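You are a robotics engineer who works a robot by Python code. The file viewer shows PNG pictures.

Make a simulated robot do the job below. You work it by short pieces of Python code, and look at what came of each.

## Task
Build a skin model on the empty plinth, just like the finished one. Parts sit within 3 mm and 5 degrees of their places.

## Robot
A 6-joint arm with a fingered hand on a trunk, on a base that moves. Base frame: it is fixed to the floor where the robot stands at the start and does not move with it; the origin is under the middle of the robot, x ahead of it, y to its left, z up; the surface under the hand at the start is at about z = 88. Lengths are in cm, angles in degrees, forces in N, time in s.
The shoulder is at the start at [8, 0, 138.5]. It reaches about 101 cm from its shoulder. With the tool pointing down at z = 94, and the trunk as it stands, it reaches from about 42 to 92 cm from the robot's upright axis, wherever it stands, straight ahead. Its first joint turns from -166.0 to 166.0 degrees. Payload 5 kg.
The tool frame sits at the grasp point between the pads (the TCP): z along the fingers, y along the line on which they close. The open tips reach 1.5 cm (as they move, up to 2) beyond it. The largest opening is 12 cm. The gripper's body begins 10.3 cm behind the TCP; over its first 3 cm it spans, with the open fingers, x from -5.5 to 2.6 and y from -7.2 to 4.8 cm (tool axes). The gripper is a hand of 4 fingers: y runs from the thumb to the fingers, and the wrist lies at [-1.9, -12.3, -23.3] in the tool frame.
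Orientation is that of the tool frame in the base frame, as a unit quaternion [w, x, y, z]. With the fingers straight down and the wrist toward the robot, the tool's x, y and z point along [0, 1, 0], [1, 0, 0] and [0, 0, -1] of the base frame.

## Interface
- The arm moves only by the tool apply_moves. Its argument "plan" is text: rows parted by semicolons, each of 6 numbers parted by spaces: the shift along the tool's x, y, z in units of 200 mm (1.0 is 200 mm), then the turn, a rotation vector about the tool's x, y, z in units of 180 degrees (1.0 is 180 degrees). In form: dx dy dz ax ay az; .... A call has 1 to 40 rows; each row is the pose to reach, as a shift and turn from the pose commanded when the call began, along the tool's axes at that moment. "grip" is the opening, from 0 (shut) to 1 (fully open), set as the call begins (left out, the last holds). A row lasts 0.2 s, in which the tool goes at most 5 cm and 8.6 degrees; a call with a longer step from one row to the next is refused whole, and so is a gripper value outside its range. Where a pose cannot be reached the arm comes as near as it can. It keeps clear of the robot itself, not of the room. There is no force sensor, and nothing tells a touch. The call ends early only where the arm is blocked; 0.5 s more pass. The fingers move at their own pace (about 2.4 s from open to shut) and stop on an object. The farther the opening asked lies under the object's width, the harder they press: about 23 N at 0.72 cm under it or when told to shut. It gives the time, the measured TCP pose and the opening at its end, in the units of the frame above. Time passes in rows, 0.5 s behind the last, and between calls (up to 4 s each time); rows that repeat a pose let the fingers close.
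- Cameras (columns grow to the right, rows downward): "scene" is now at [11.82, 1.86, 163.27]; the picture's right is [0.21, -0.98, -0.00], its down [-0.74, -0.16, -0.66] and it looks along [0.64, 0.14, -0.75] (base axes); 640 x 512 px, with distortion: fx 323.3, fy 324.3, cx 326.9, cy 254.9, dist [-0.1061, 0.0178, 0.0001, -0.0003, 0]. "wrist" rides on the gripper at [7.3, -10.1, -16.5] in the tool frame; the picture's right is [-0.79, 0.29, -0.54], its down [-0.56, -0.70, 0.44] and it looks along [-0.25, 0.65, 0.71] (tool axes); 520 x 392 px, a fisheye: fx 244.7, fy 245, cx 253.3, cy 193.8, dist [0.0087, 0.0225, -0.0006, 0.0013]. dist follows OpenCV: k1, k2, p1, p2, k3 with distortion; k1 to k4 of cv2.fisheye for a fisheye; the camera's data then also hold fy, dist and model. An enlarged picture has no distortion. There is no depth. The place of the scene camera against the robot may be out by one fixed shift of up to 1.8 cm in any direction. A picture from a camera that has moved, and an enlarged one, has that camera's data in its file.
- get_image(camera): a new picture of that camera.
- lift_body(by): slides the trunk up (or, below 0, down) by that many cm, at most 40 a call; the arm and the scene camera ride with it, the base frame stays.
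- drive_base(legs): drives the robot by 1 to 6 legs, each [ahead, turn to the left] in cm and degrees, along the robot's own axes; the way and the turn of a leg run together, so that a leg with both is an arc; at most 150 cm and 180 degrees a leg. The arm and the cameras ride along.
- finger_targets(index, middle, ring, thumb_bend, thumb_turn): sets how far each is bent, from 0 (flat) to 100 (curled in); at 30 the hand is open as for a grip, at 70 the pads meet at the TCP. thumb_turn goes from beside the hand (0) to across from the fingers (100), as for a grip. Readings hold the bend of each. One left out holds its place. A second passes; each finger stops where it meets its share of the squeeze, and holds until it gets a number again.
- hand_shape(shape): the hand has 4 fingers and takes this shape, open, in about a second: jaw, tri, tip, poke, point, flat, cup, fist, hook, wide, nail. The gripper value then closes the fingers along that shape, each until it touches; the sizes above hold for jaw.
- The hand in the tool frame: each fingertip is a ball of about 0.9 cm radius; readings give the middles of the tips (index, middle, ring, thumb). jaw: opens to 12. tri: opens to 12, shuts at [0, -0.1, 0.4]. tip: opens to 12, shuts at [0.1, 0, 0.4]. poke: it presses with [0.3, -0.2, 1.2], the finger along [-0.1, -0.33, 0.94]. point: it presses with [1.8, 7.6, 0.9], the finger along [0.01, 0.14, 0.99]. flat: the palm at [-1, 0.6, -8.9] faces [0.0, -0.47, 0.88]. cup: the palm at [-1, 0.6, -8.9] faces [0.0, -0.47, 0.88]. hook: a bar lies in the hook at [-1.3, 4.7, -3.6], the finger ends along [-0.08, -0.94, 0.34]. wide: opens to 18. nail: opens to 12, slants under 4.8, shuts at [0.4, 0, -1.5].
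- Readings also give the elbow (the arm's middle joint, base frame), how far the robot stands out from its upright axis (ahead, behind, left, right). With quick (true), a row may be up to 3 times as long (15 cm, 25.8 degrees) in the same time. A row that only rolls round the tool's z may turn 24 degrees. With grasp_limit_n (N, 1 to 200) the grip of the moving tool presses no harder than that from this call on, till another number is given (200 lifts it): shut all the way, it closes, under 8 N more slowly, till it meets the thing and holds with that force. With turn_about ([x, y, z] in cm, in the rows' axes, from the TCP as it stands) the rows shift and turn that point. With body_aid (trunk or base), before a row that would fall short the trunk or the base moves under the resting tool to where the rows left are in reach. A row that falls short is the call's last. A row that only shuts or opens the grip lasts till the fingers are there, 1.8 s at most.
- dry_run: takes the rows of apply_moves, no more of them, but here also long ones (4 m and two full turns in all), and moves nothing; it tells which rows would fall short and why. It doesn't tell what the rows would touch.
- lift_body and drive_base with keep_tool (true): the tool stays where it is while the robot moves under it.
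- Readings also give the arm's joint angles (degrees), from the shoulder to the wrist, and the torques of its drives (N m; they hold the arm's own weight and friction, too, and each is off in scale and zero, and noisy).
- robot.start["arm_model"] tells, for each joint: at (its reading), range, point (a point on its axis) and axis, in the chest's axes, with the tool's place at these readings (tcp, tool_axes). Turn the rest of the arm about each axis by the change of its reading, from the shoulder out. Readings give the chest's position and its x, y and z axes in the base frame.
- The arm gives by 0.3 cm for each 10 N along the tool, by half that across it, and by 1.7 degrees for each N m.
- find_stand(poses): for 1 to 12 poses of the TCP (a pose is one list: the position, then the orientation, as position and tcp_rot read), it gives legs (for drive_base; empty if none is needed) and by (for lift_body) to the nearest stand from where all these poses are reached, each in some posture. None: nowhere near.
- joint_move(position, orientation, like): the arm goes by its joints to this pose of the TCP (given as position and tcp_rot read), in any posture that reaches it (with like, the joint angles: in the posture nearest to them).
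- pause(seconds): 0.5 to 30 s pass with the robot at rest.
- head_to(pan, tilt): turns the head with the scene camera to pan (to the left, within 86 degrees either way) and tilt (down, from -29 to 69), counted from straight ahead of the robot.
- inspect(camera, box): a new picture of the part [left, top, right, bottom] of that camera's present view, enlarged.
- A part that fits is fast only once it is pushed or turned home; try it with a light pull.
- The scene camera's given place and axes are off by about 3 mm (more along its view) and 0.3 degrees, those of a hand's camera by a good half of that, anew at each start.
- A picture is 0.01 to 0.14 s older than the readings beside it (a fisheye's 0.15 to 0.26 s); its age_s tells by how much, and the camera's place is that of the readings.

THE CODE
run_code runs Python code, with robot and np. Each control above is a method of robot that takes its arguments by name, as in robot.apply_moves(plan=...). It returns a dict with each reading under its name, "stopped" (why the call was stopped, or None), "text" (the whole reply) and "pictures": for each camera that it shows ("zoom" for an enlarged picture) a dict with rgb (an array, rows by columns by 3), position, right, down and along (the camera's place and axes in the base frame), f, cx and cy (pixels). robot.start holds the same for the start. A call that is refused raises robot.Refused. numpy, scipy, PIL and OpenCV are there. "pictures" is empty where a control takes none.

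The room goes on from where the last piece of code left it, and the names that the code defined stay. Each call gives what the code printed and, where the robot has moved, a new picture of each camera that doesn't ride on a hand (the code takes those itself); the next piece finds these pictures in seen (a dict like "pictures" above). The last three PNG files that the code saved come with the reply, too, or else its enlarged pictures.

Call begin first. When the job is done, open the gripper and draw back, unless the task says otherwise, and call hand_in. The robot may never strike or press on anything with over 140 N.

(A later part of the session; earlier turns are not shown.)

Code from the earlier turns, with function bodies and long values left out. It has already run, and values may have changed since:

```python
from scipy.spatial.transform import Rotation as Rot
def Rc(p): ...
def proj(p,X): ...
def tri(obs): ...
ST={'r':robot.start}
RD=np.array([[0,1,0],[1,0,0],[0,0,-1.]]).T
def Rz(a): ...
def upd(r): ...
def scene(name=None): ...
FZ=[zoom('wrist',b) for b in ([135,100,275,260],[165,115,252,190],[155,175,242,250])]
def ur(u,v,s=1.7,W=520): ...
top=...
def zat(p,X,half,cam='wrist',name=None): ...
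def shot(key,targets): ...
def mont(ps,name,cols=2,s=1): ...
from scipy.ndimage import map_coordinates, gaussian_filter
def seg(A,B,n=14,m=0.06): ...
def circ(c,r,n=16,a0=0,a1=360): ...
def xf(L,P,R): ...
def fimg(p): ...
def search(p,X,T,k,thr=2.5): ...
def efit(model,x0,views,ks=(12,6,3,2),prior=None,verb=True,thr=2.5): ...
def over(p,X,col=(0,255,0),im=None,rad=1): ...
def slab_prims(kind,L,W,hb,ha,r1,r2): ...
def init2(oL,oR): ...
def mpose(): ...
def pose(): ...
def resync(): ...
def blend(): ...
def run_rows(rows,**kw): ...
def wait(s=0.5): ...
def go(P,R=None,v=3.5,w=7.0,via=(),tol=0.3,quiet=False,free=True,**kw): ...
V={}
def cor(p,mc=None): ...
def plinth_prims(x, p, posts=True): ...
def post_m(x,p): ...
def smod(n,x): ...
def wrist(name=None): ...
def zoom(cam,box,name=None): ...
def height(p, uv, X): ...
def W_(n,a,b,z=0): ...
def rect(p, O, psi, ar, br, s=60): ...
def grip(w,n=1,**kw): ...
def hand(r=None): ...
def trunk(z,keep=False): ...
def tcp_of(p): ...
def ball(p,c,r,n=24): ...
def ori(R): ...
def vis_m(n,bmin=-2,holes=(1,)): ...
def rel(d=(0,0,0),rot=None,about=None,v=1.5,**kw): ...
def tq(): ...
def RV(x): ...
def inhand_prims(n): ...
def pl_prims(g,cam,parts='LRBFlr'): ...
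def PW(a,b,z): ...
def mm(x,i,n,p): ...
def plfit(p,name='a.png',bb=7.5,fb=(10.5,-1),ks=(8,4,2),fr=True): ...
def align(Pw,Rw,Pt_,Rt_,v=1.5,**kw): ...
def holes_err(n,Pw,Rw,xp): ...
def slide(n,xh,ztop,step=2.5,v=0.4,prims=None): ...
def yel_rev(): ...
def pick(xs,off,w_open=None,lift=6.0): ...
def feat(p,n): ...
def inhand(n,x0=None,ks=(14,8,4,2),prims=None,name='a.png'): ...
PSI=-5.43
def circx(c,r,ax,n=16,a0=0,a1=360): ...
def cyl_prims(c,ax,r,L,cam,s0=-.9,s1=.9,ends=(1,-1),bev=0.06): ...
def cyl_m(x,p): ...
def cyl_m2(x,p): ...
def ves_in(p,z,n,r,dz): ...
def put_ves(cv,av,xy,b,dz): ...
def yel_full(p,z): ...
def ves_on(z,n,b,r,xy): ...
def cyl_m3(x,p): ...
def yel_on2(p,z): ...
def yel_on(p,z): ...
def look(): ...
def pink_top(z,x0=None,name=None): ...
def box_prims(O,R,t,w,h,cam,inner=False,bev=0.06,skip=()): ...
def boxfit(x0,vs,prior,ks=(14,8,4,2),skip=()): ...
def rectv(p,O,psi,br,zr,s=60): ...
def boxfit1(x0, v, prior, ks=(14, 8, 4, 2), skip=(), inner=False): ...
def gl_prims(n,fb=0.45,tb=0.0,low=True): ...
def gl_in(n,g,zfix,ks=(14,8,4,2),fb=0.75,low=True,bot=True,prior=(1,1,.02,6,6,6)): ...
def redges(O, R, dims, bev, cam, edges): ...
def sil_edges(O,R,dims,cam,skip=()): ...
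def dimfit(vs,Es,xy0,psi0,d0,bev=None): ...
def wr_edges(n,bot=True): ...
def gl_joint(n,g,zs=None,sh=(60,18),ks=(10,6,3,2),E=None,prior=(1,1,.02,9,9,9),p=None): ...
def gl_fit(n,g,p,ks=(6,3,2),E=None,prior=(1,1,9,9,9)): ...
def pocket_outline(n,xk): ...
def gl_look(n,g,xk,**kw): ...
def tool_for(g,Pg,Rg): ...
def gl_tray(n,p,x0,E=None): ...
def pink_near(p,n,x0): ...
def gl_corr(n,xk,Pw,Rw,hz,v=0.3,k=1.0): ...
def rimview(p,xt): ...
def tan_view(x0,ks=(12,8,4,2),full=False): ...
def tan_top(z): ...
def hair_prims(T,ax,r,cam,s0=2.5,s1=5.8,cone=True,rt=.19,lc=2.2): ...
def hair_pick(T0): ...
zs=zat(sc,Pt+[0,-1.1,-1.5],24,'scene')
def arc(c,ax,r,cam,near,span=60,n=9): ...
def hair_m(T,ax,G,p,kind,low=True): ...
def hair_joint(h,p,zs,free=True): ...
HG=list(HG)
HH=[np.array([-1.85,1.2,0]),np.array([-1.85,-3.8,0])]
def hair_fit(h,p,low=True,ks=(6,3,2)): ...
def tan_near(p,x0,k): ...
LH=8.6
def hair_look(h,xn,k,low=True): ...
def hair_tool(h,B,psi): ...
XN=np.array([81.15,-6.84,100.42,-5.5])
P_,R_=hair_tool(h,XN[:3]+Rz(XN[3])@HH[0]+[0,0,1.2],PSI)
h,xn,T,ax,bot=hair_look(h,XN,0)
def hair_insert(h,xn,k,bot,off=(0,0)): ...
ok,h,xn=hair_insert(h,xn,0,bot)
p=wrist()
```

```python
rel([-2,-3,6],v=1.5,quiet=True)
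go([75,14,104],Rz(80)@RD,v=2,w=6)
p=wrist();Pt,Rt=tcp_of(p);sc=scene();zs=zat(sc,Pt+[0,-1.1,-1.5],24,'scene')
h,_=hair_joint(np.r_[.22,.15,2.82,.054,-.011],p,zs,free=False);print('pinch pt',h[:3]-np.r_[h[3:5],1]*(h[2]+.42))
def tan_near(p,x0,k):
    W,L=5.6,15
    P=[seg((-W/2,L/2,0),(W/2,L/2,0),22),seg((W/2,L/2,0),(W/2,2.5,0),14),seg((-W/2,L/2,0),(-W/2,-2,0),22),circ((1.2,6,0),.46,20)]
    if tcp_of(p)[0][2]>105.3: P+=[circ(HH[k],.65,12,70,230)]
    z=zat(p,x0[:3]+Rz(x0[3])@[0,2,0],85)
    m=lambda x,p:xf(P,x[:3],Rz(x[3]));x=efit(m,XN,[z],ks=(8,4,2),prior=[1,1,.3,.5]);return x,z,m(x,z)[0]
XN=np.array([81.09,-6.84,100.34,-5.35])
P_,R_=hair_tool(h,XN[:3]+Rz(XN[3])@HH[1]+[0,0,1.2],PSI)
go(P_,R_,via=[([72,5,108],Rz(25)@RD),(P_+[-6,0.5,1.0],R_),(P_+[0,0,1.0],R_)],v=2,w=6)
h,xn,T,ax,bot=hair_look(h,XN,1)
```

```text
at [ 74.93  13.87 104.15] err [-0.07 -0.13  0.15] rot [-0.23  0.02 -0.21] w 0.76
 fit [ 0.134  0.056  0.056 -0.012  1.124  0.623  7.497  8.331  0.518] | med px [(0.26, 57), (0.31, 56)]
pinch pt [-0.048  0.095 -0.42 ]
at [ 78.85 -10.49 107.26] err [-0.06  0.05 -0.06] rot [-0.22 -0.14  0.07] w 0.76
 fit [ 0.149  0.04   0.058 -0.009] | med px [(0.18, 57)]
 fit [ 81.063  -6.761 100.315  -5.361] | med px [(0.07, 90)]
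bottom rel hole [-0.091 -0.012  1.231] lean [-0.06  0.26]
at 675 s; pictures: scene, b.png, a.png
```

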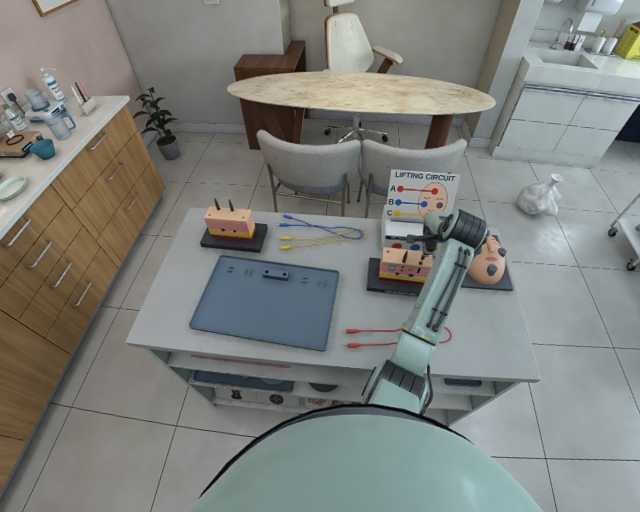

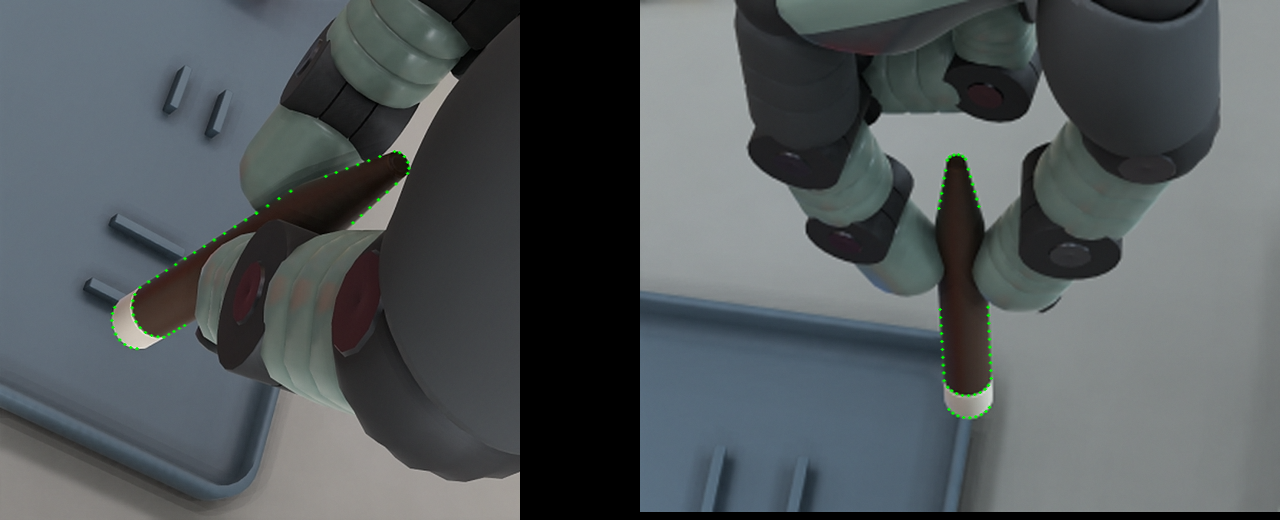

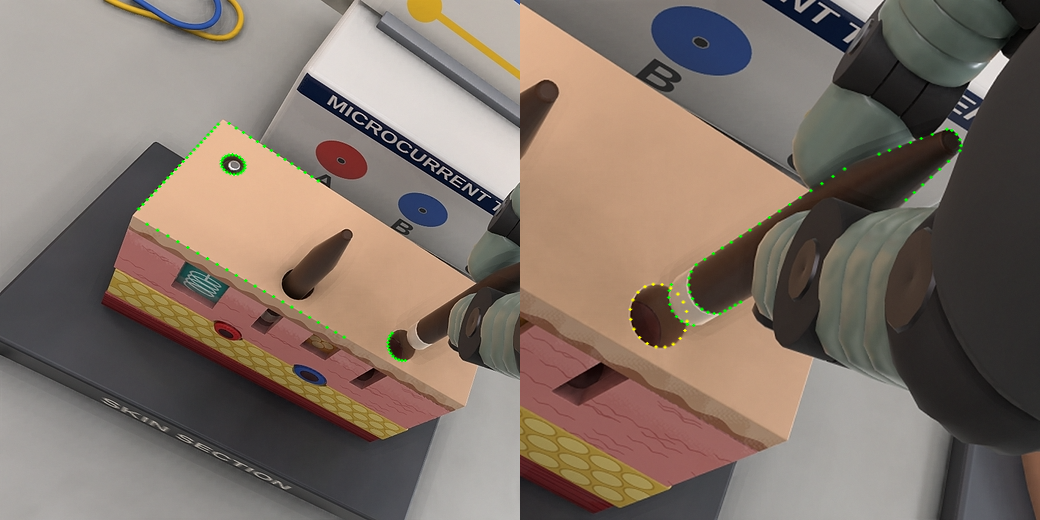

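```python
ok,h,xn=hair_insert(h,xn,1,bot,off=(-0.04,0.0));print(ok)
```

```text
at [ 78.92 -10.52 106.46] err [-0.03  0.   -0.02] rot [-0.18 -0.12  0.06] w 0.76
 fit [ 0.15   0.039  0.058 -0.009] | med px [(0.15, 57)]
 fit [ 81.087  -6.86  100.403  -5.406] | med px [(0.08, 90)]
bottom rel hole [-0.06  -0.032  0.399] lean [-0.1  0.3]
torques [0.38, 16.95, 0.05, 10.96, 1.08, 1.28, -0.51]
at [ 78.92 -10.61 105.63] err [-0.01 -0.15  0.06] rot [-0.11 -0.07  0.04] w 0.78
torques [0.21, 16.98, 0.37, 10.52, 1.04, 1.27, -0.41]
 fit [ 0.135  0.06   0.056 -0.017] | med px [(0.12, 31)]
 fit [ 81.051  -6.748 100.428  -5.494] | med px [(0.07, 90)]
bottom rel hole [-0.026  0.091 -0.471] lean [-0.17 -0.22]
at [ 78.97 -10.6  105.06] err [ 0.04 -0.14  0.09] rot [-0.11 -0.07  0.04] w 0.78
torques [0.37, 16.5, -0.03, 10.33, 1.08, 1.26, -0.49]
 fit [ 0.148  0.048  0.056 -0.013] | med px [(0.16, 32)]
 fit [ 81.034  -6.821 100.335  -5.467] | med px [(0.04, 78)]
bottom rel hole [-0.023  0.056 -1.054] lean [-0.12 -0.02]
at [ 78.92 -10.55 104.61] err [-0.01 -0.09  0.24] rot [-0.03 -0.16 -0.12] w 0.78
torques [-0.86, 17.05, 0.41, 10.97, 1.03, 1.27, -0.36]
 fit [ 0.151  0.043  0.056 -0.013] | med px [(0.13, 31)]
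 fit [ 81.111  -6.758 100.348  -5.418] | med px [(0.06, 78)]
bottom rel hole [ 0.031  0.037 -1.664] lean [-0.31  0.01]
at [ 79.   -10.48 103.64] err [ 0.07 -0.02  0.07] rot [-0.03 -0.16 -0.12] w 0.77
torques [0.19, 17.33, 0.02, 11.55, 1.06, 1.28, -0.48]
 fit [ 0.183 -0.004  0.056 -0.008] | med px [(0.16, 33)]
 fit [ 81.035  -6.864 100.411  -5.411] | med px [(0.05, 76)]
bottom rel hole [ 0.048 -0.02  -2.495] lean [-0.27  0.24]
at [ 78.99 -10.44 102.8 ] err [0.06 0.02 0.03] rot [-0.03 -0.16 -0.12] w 0.78
torques [0.58, 16.87, 0.27, 11.62, 1.1, 1.22, -0.49]
 fit [ 0.192  0.012  0.06  -0.01 ] | med px [(0.2, 32)]
 fit [ 81.126  -6.816 100.301  -5.44 ] | med px [(0.07, 77)]
bottom rel hole [ 0.039  0.013 -3.271] lean [0.04 0.15]
True
at 689 s; pictures: scene, a.png
```

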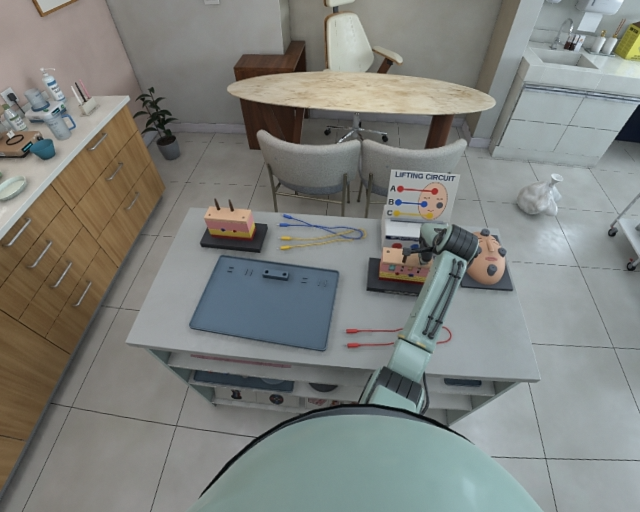

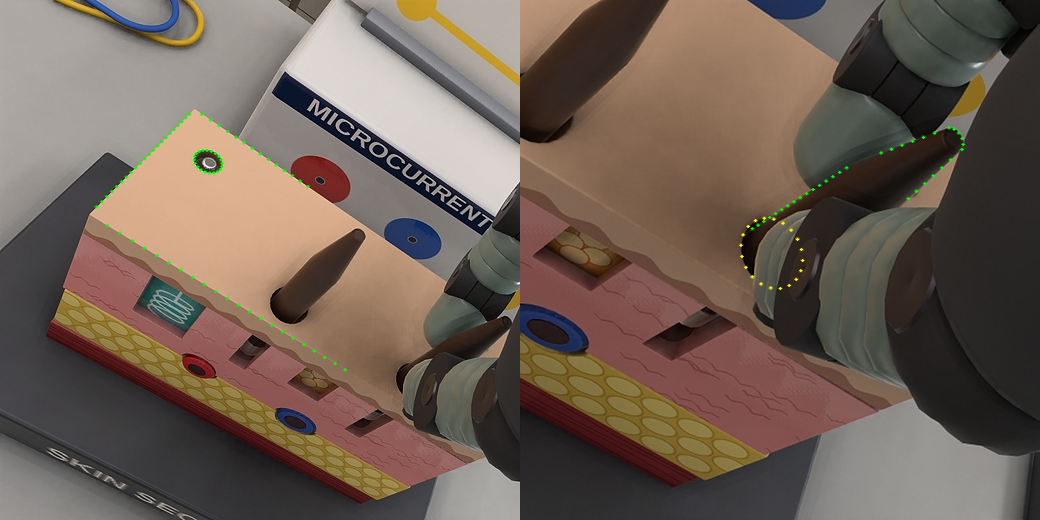

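```python
rel([0,0,-0.42],v=0.1,free=False);tq()
grip(2.6);rel([0,0,6.2],v=0.8)
grip(6)
TM={'all':(PW(-1,0,7),85),'ves':(PW(-2.8,0,4.4),36),'tips':(PW(-1.85,-1.3,13),45)}
go(PW(-9,-9,18),Rz(0)@RD);shot('M1',TM)
go(PW(-9,0,19),Rz(-50)@RD);shot('M2',TM)
go(PW(-13,-4,12),Rz(-12)@RD,via=[(PW(-13,-3,18),Rz(-20)@RD)]);shot('M3',TM)
mont([V[k]['all'] for k in ('M1','M2','M3')]+[V['M3']['ves']],'a.png');mont([V[k]['tips'] for k in ('M1','M2')],'b.png')
```

```text
at [ 78.92 -10.49 102.5 ] err [-0.01 -0.03  0.15] rot [-0.03 -0.16 -0.12] w 0.78
torques [-0.06, 16.98, 0.81, 11.29, 1.08, 1.23, -0.49]
at [ 78.9  -10.54 108.75] err [-0.03 -0.08  0.2 ] rot [-0.04 -0.16  0.04] w 2.63
at [ 71.3  -14.95 108.73] err [-0.01 -0.    0.16] rot [ 0.08 -0.24 -0.49] w 5.83
at [ 72.08  -5.98 109.51] err [-0.08  0.01 -0.06] rot [ 0.08 -0.22  0.13] w 5.83
at [ 67.73  -9.51 102.59] err [-0.07  0.08  0.02] rot [ 0.02  0.16 -0.34] w 5.83
at 705 s; pictures: scene, a.png, b.png
```

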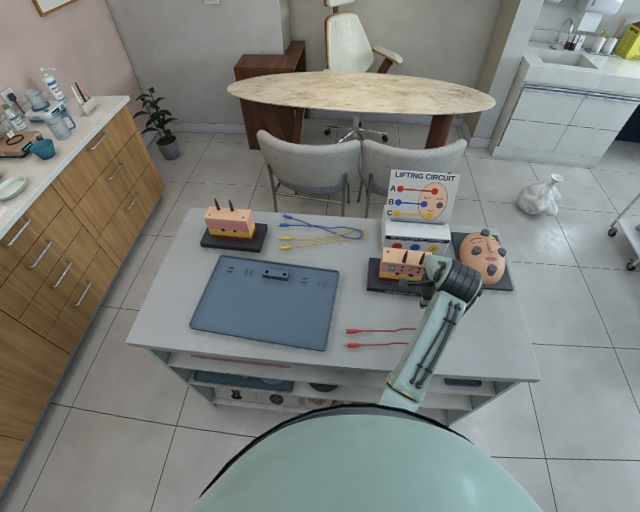

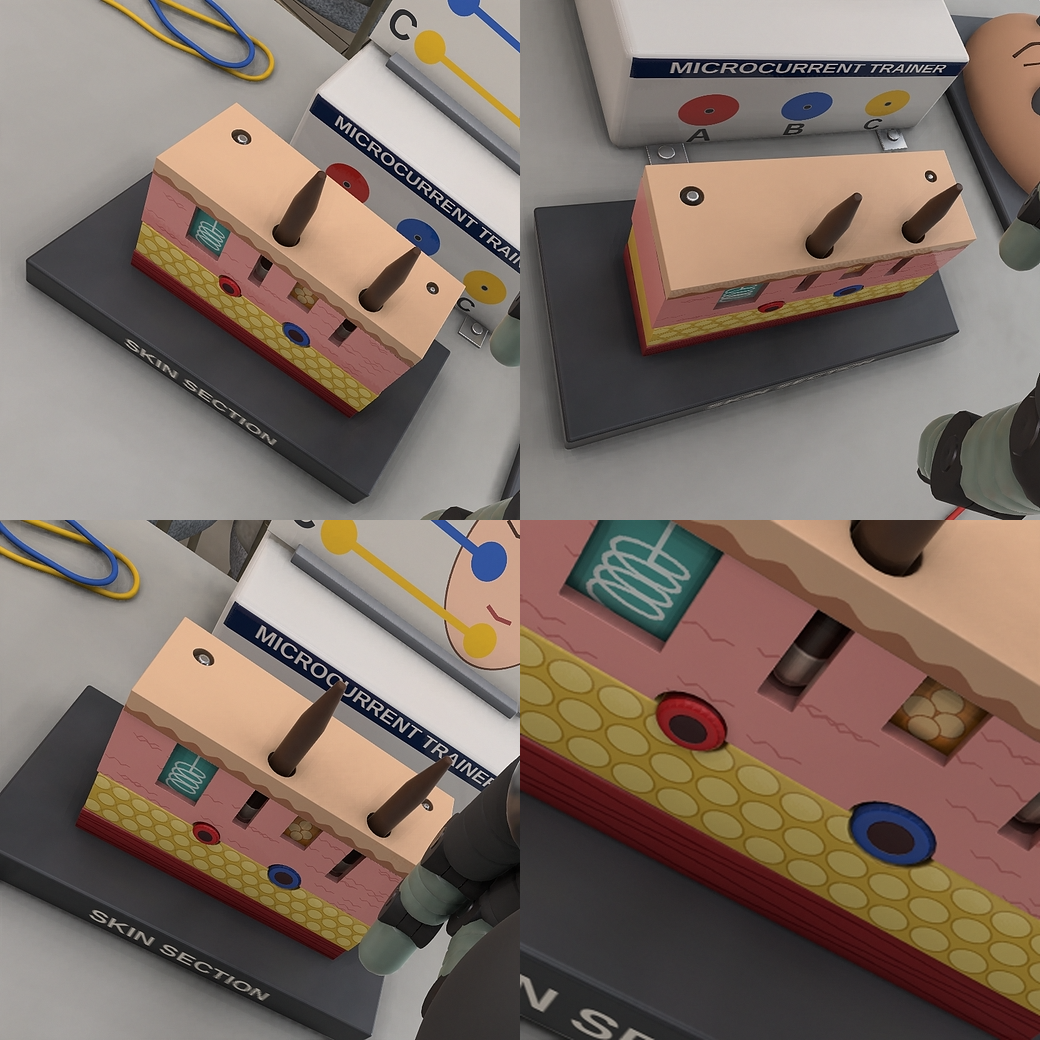

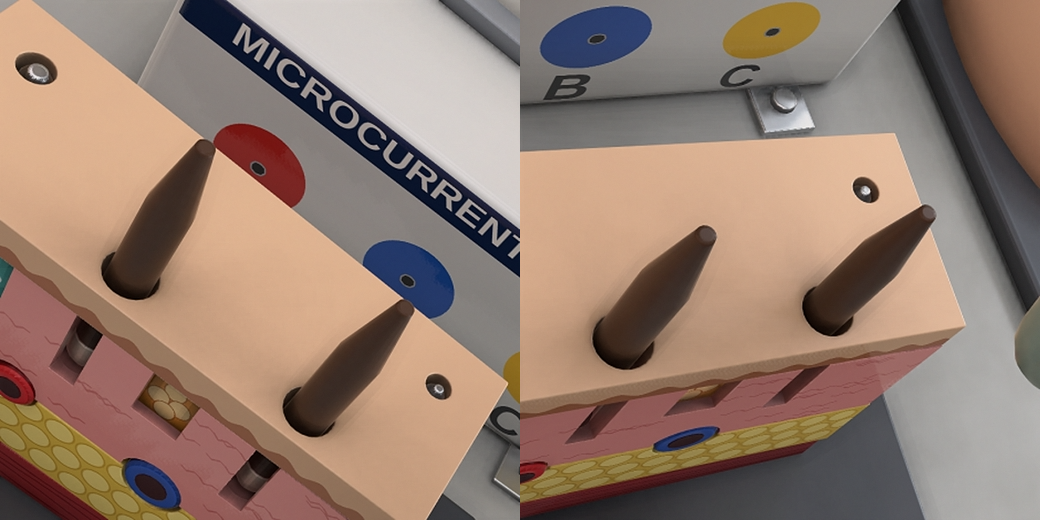

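```python
def local(z,x0,others=(),ks=(14,8,4,2),hide=False):
    P=slab_prims('tan',15,5.6,6,1.2,.46,.36)
    P=[P[0],P[3],P[4],P[5],seg((2.8,7.5,0),(2.8,3,0),12)]+([] if hide else [P[1]])
    P+=[seg((-2.8,7.5,-9.8),(-2.8,-5,-9.8),16),seg((-2.8,7.5,-.3),(-2.8,7.5,-9.5),14)]
    m=lambda x,p:xf(P,x[:3],Rz(x[3])@RV([x[4],x[5],0]));x=efit(m,np.r_[x0,0,0],[z],ks=ks,prior=[2,2,2,5,1,1]);R=Rz(x[3])@RV([x[4],x[5],0])
    def tr(p):
        d=dict(p);C=R.T@Rc(p);d.update(position=R.T@(np.array(p['position'])-x[:3]),right=C[:,0],down=C[:,1],along=C[:,2]);return d
    return [tr(z)]+[tr(o) for o in others]
LM={k:local(V[k]['all'],XN,[V[k]['ves'],V[k]['tips']],hide=(k=='M3')) for k in ('M1','M2','M3')}
print('tips',tri([(LM['M1'][2],(204,146)),(LM['M2'][2],(186,234))]),tri([(LM['M1'][2],(405,305)),(LM['M2'][2],(408,212))]))
LS=local(FZ[0],np.r_[96.0,51.6,100.2,176],FZ[1:],ks=(30,20,12,6,3,2))
print('sample tips (on the hole axes)',height(LS[0],ur(430,190),np.array([-1.85,1.2,0])),height(LS[0],ur(642,265),np.array([-1.85,-3.8,0])))
def disc(p,X):
    im=gaussian_filter(np.asarray(p['rgb'],float),(1,1,0));u=proj(p,X)[0].round().astype(int)
    from scipy.ndimage import label
    dark=(im.max(2)<75)&(np.abs(im[...,0]-im[...,2])<38)&(im[...,0]>im[...,2]);l,_=label(dark);w=l[u[1]-7:u[1]+8,u[0]-7:u[0]+8];ids,c=np.unique(w[w>0],return_counts=True)
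    pts=np.argwhere(l==ids[c.argmax()]);return pts.mean(0)[::-1],len(pts)
for n,X in (('artery',[-2.85,2.2,-5.5]),('vein',[-2.8,-2,-5.5])):
    o=[(LM[k][1],disc(LM[k][1],X)) for k in LM];print(n,[d[1] for _,d in o],tri([(p_,d[0]) for p_,d in o]))
mont([rectv(LM['M3'][0],np.array([-2.8,0,0]),0,(-8,8),(-10.5,1),42),rectv(LS[0],np.array([-2.8,0,0]),0,(-8,8),(-10.5,1),42)],'a.png')
```

```text
fit [ 81.076  -6.787 100.292  -5.37   -0.003  -0.285] | med px [(0.12, 116)]
 fit [ 81.207  -6.878 100.065  -5.724  -1.128  -2.387] | med px [(0.17, 113)]
 fit [ 81.142  -6.887 100.406  -5.397  -0.086  -0.302] | med px [(0.13, 105)]
tips (array([-1.721,  1.124,  4.969]), [0.134, 0.134]) (array([-1.717, -3.894,  4.986]), [0.119, 0.119])
 fit [ 96.276  51.884 100.255 177.321   3.792  -3.627] | med px [(0.29, 97)]
sample tips (on the hole axes) (np.float64(5.482631281257252), np.float64(0.3943455320542201)) (np.float64(5.3533401295978535), np.float64(0.47792619048955204))
Traceback (most recent call last):
  File "code111", line 20, in <module>
    o=[(LM[k][1],disc(LM[k][1],X)) for k in LM];print(n,[d[1] for _,d in o],tri([(p_,d[0]) for p_,d in o]))
                 ~~~~^^^^^^^^^^^^
  File "code111", line 18, in disc
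    pts=np.argwhere(l==ids[c.argmax()]);return pts.mean(0)[::-1],len(pts)
                           ~~~~~~~~^^
ValueError: attempt to get argmax of an empty sequence
at 705 s; pictures: none, as the robot has not moved
```

```python
def local(z,x0,others=(),ks=(14,8,4,2),hide=False):
    P=slab_prims('tan',15,5.6,6,1.2,.46,.36)
    P=[P[0],P[3],P[4],P[5],seg((2.8,7.5,0),(2.8,3,0),12)]+([] if hide else [P[1]])
    m=lambda x,p:xf(P,x[:3],Rz(x[3]));x=efit(m,x0,[z],ks=ks);R=Rz(x[3])
    def tr(p):
        d=dict(p);C=R.T@Rc(p);d.update(position=R.T@(np.array(p['position'])-x[:3]),right=C[:,0],down=C[:,1],along=C[:,2]);return d
    return [tr(z)]+[tr(o) for o in others]
LM={k:local(V[k]['all'],XN,[V[k]['ves'],V[k]['tips']],hide=(k=='M3')) for k in ('M1','M2','M3')}
print('tips',tri([(LM['M1'][2],(204,146)),(LM['M2'][2],(186,234))]),tri([(LM['M1'][2],(405,305)),(LM['M2'][2],(408,212))]))
oc=(top['FL']+top['FR']+top['BL']+top['BR'])/4
LS=local(cor(FZ[0]),np.r_[oc,176],[cor(f) for f in FZ[1:]],ks=(10,6,3,2))
print('sample tips (on the hole axes)',height(LS[0],ur(430,190),np.array([-1.85,1.2,0])),height(LS[0],ur(642,265),np.array([-1.85,-3.8,0])))
mont([rectv(LM['M1'][0],np.array([-2.8,0,0]),0,(-8,8),(-10.5,1),42),rectv(LS[0],np.array([-2.8,0,0]),0,(-8,8),(-10.5,1),42)],'a.png')
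mont([LM[k][1] for k in LM],'b.png',3,0.8)
```

```text
fit [ 81.059  -6.786 100.309  -5.433] | med px [(0.06, 86)]
 fit [ 81.086  -6.789 100.364  -5.302] | med px [(0.07, 86)]
 fit [ 81.102  -6.888 100.436  -5.374] | med px [(0.1, 75)]
tips (array([-1.788,  1.195,  4.837]), [0.002, 0.002]) (array([-1.795, -3.835,  4.875]), [0.009, 0.009])
 fit [ 96.428  51.745 100.412 175.622] | med px [(0.18, 86)]
sample tips (on the hole axes) (np.float64(4.846478273795832), np.float64(0.030784783971255444)) (np.float64(4.819238869479278), np.float64(0.030259489717373127))
at 705 s; pictures: a.png, b.png
```

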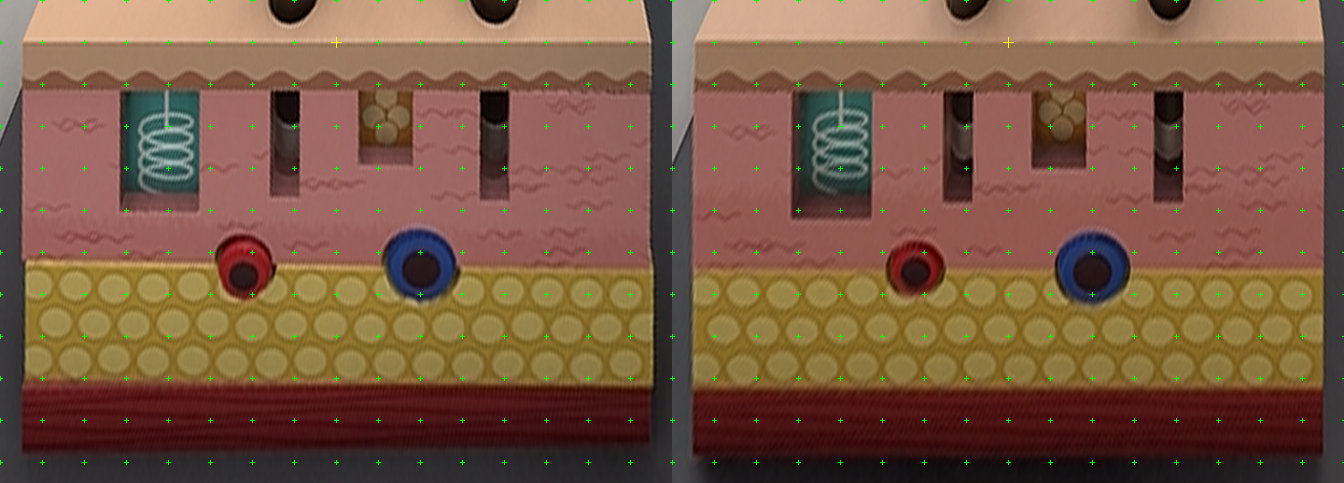

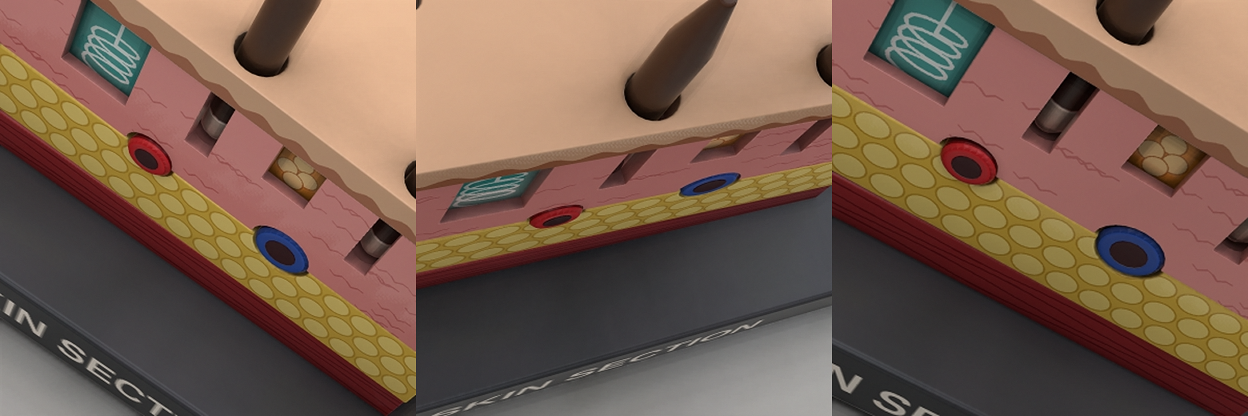

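```python
for n,uv in (('artery',[(147,159),(140,219),(135,167)]),('vein',[(279,251),(294,186),(297,254)])):
    print(n,tri([(LM[k][1],np.array(u)/0.8) for k,u in zip(('M1','M2','M3'),uv)]))
upd(robot.hand_shape(shape='tri'));grip(3,grasp_limit_n=200)
go([68,47,93],Rz(-6)@RD,via=[([66,0,106],Rz(-6)@RD),([67,40,100],Rz(-6)@RD)],v=3)
rel([0,0,-2.7],v=0.6,free=False);tq();t0=ST['r']['joint torques'][3]
for i in range(7):
    rel([0,0,-0.11],v=0.1,free=False,quiet=True)
    if ST['r']['joint torques'][3]<t0-1.8: break
tq();print(ST['r']['position'])
rel([-2.85,0.5,0],rot=Rz(3.7),v=0.2,free=False);tq()
rel([0,0,0.5],v=0.1,free=False,quiet=True);rel([0,0,8],v=1.5)
go([72,26,104],Rz(0)@RD)
p=wrist();z=zat(p,[78.3,35.5,90.1],60)
mont([over(z,np.vstack([circ([78.45,38.58,90.09],.65)[0],circ([78.14,32.54,90.09],.65)[0]]))],'a.png',1)
```

```text
artery (array([-2.823,  2.164, -5.514]), [0.008, 0.013, 0.02])
vein (array([-2.828, -2.001, -5.354]), [0.023, 0.01, 0.031])
at [68.01 46.95 92.87] err [ 0.01 -0.05 -0.13] rot [ 0.08 -0.09 -0.16] w 2.85
at [68.1  47.03 90.32] err [0.1  0.04 0.05] rot [ 0.06 -0.07 -0.13] w 2.85
torques [0.44, 14.8, 0.14, 11.72, -0.26, 0.8, -0.46]
torques [0.19, 13.74, 0.53, 9.47, -0.07, 0.59, -0.55]
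[68.14, 47.01, 89.97]
at [65.17 47.6  90.05] err [0.02 0.11 0.22] rot [-0.02  0.02 -0.1 ] w 3.03
torques [-0.46, 11.29, 0.53, 9.11, 0.19, 0.59, -0.46]
at [65.13 47.35 98.37] err [-0.02 -0.14  0.04] rot [-0.1   0.1   0.06] w 3.0
at [ 72.22  25.97 104.05] err [ 0.22 -0.03  0.05] rot [-0.24  0.08 -0.16] w 3.0
at 732 s; pictures: scene, a.png
```

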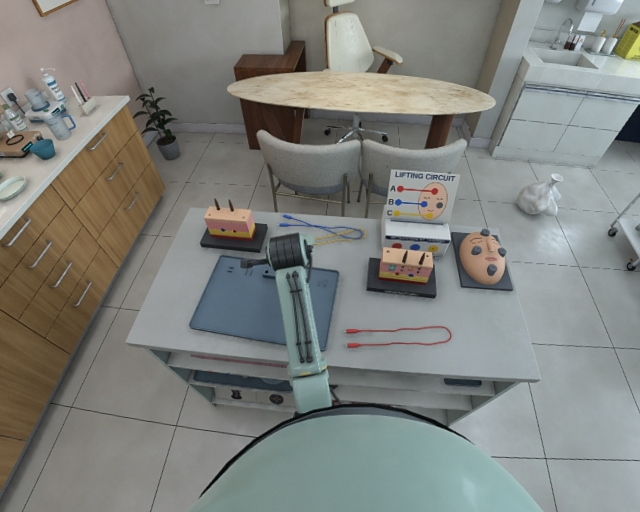

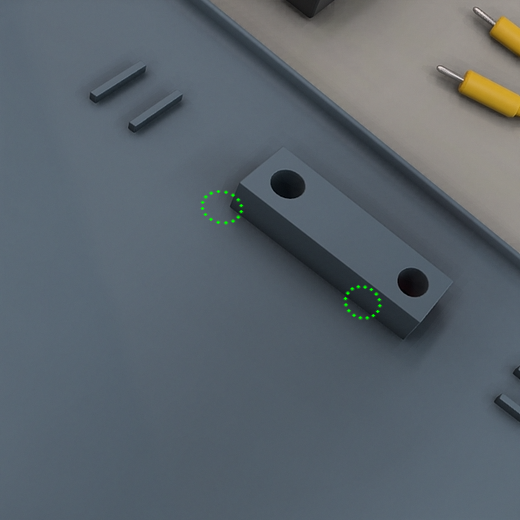

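```python
go([64,48.6,93],Rz(-5)@RD,via=[([65,45,99],Rz(-5)@RD)],v=3)
rel([0,0,-2.9],v=0.5,free=False);tq()
rel([-4.3,0.45,0],v=0.2,free=False);tq()
rel([0.7,0,0],v=0.3,quiet=True,free=False);rel([0,0,8],v=1.5)
go([72,26,104],Rz(0)@RD)
p=wrist();z=zat(p,[78.3,35.5,90.1],60)
mont([over(z,np.vstack([circ([78.45,38.58,90.09],.65)[0],circ([78.14,32.54,90.09],.65)[0]]))],'a.png',1)
```

```text
at [64.04 48.62 93.03] err [0.04 0.02 0.03] rot [ 0.08 -0.08  0.22] w 3.0
at [64.01 48.62 90.04] err [ 0.    0.02 -0.07] rot [ 0.06 -0.07  0.17] w 3.0
torques [0.72, 13.33, 0.7, 10.85, -0.37, 0.85, -0.46]
at [59.76 49.14 90.18] err [0.05 0.09 0.07] rot [ 0.06 -0.07  0.17] w 2.92
torques [-0.45, 10.51, -0.09, 9.35, 0.02, 0.27, -0.47]
at [60.3  49.01 98.04] err [-0.11 -0.04 -0.07] rot [ 0.14 -0.15  0.01] w 2.9
at [ 72.    26.11 104.07] err [0.   0.11 0.07] rot [ 0.08 -0.08 -0.4 ] w 2.9
at 749 s; pictures: scene, a.png
```

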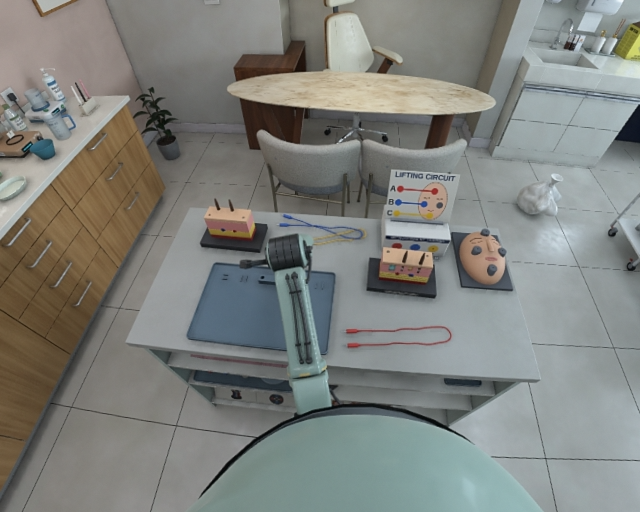

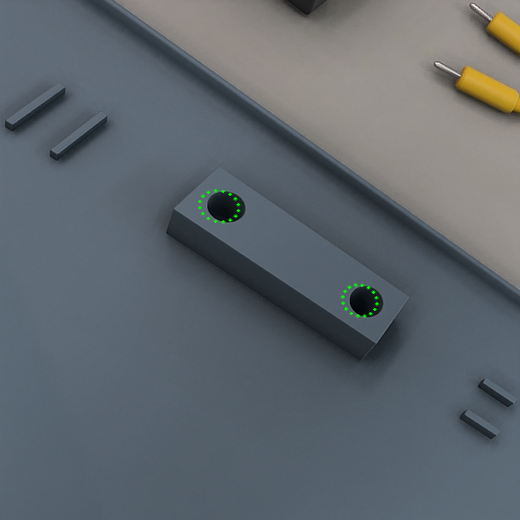

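```python
upd(robot.hand_shape(shape='jaw'));grip(12)
go([64,16,113],Rz(0)@RD)
wait(2);sc=scene()
mont([zat(sc,PW(0,-1.2,7),48,'scene'),zat(sc,[96.4,50.5,96],48,'scene')],'a.png');print(ST['r']['position'],ST['r']['width'])
```

```text
at [ 64.14  16.09 113.  ] err [0.14 0.09 0.  ] rot [0.   0.   0.32] w 11.97
[64.14, 16.09, 113.0] 11.97
at 755 s; pictures: scene, a.png
```

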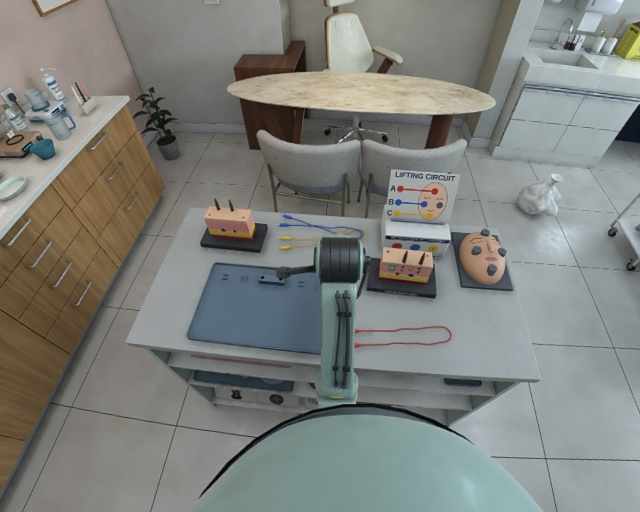

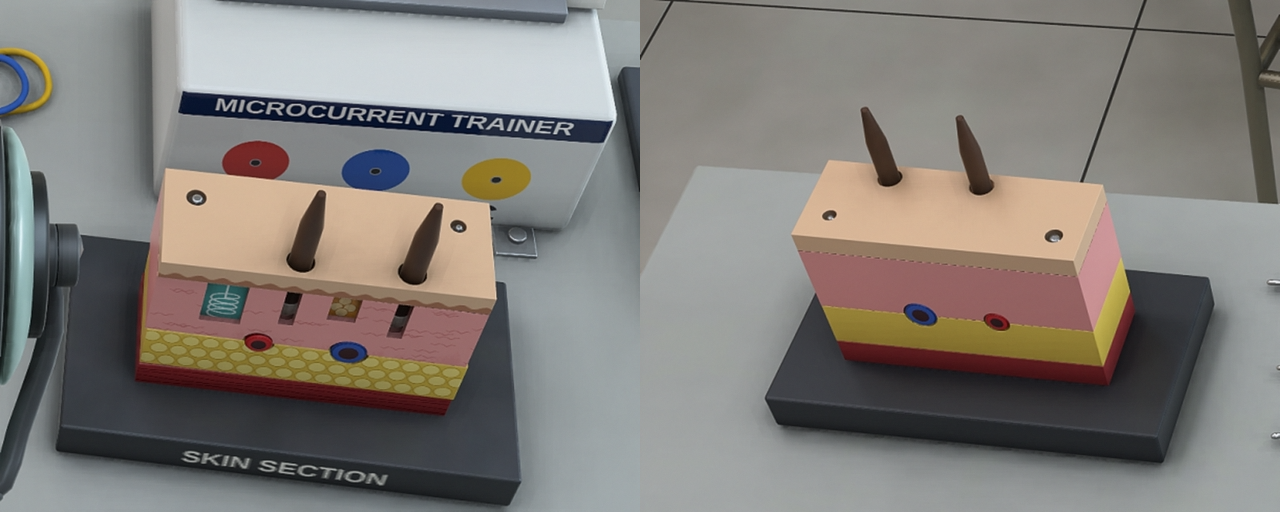

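Request:
hand_in()

```text
Handed in.
```

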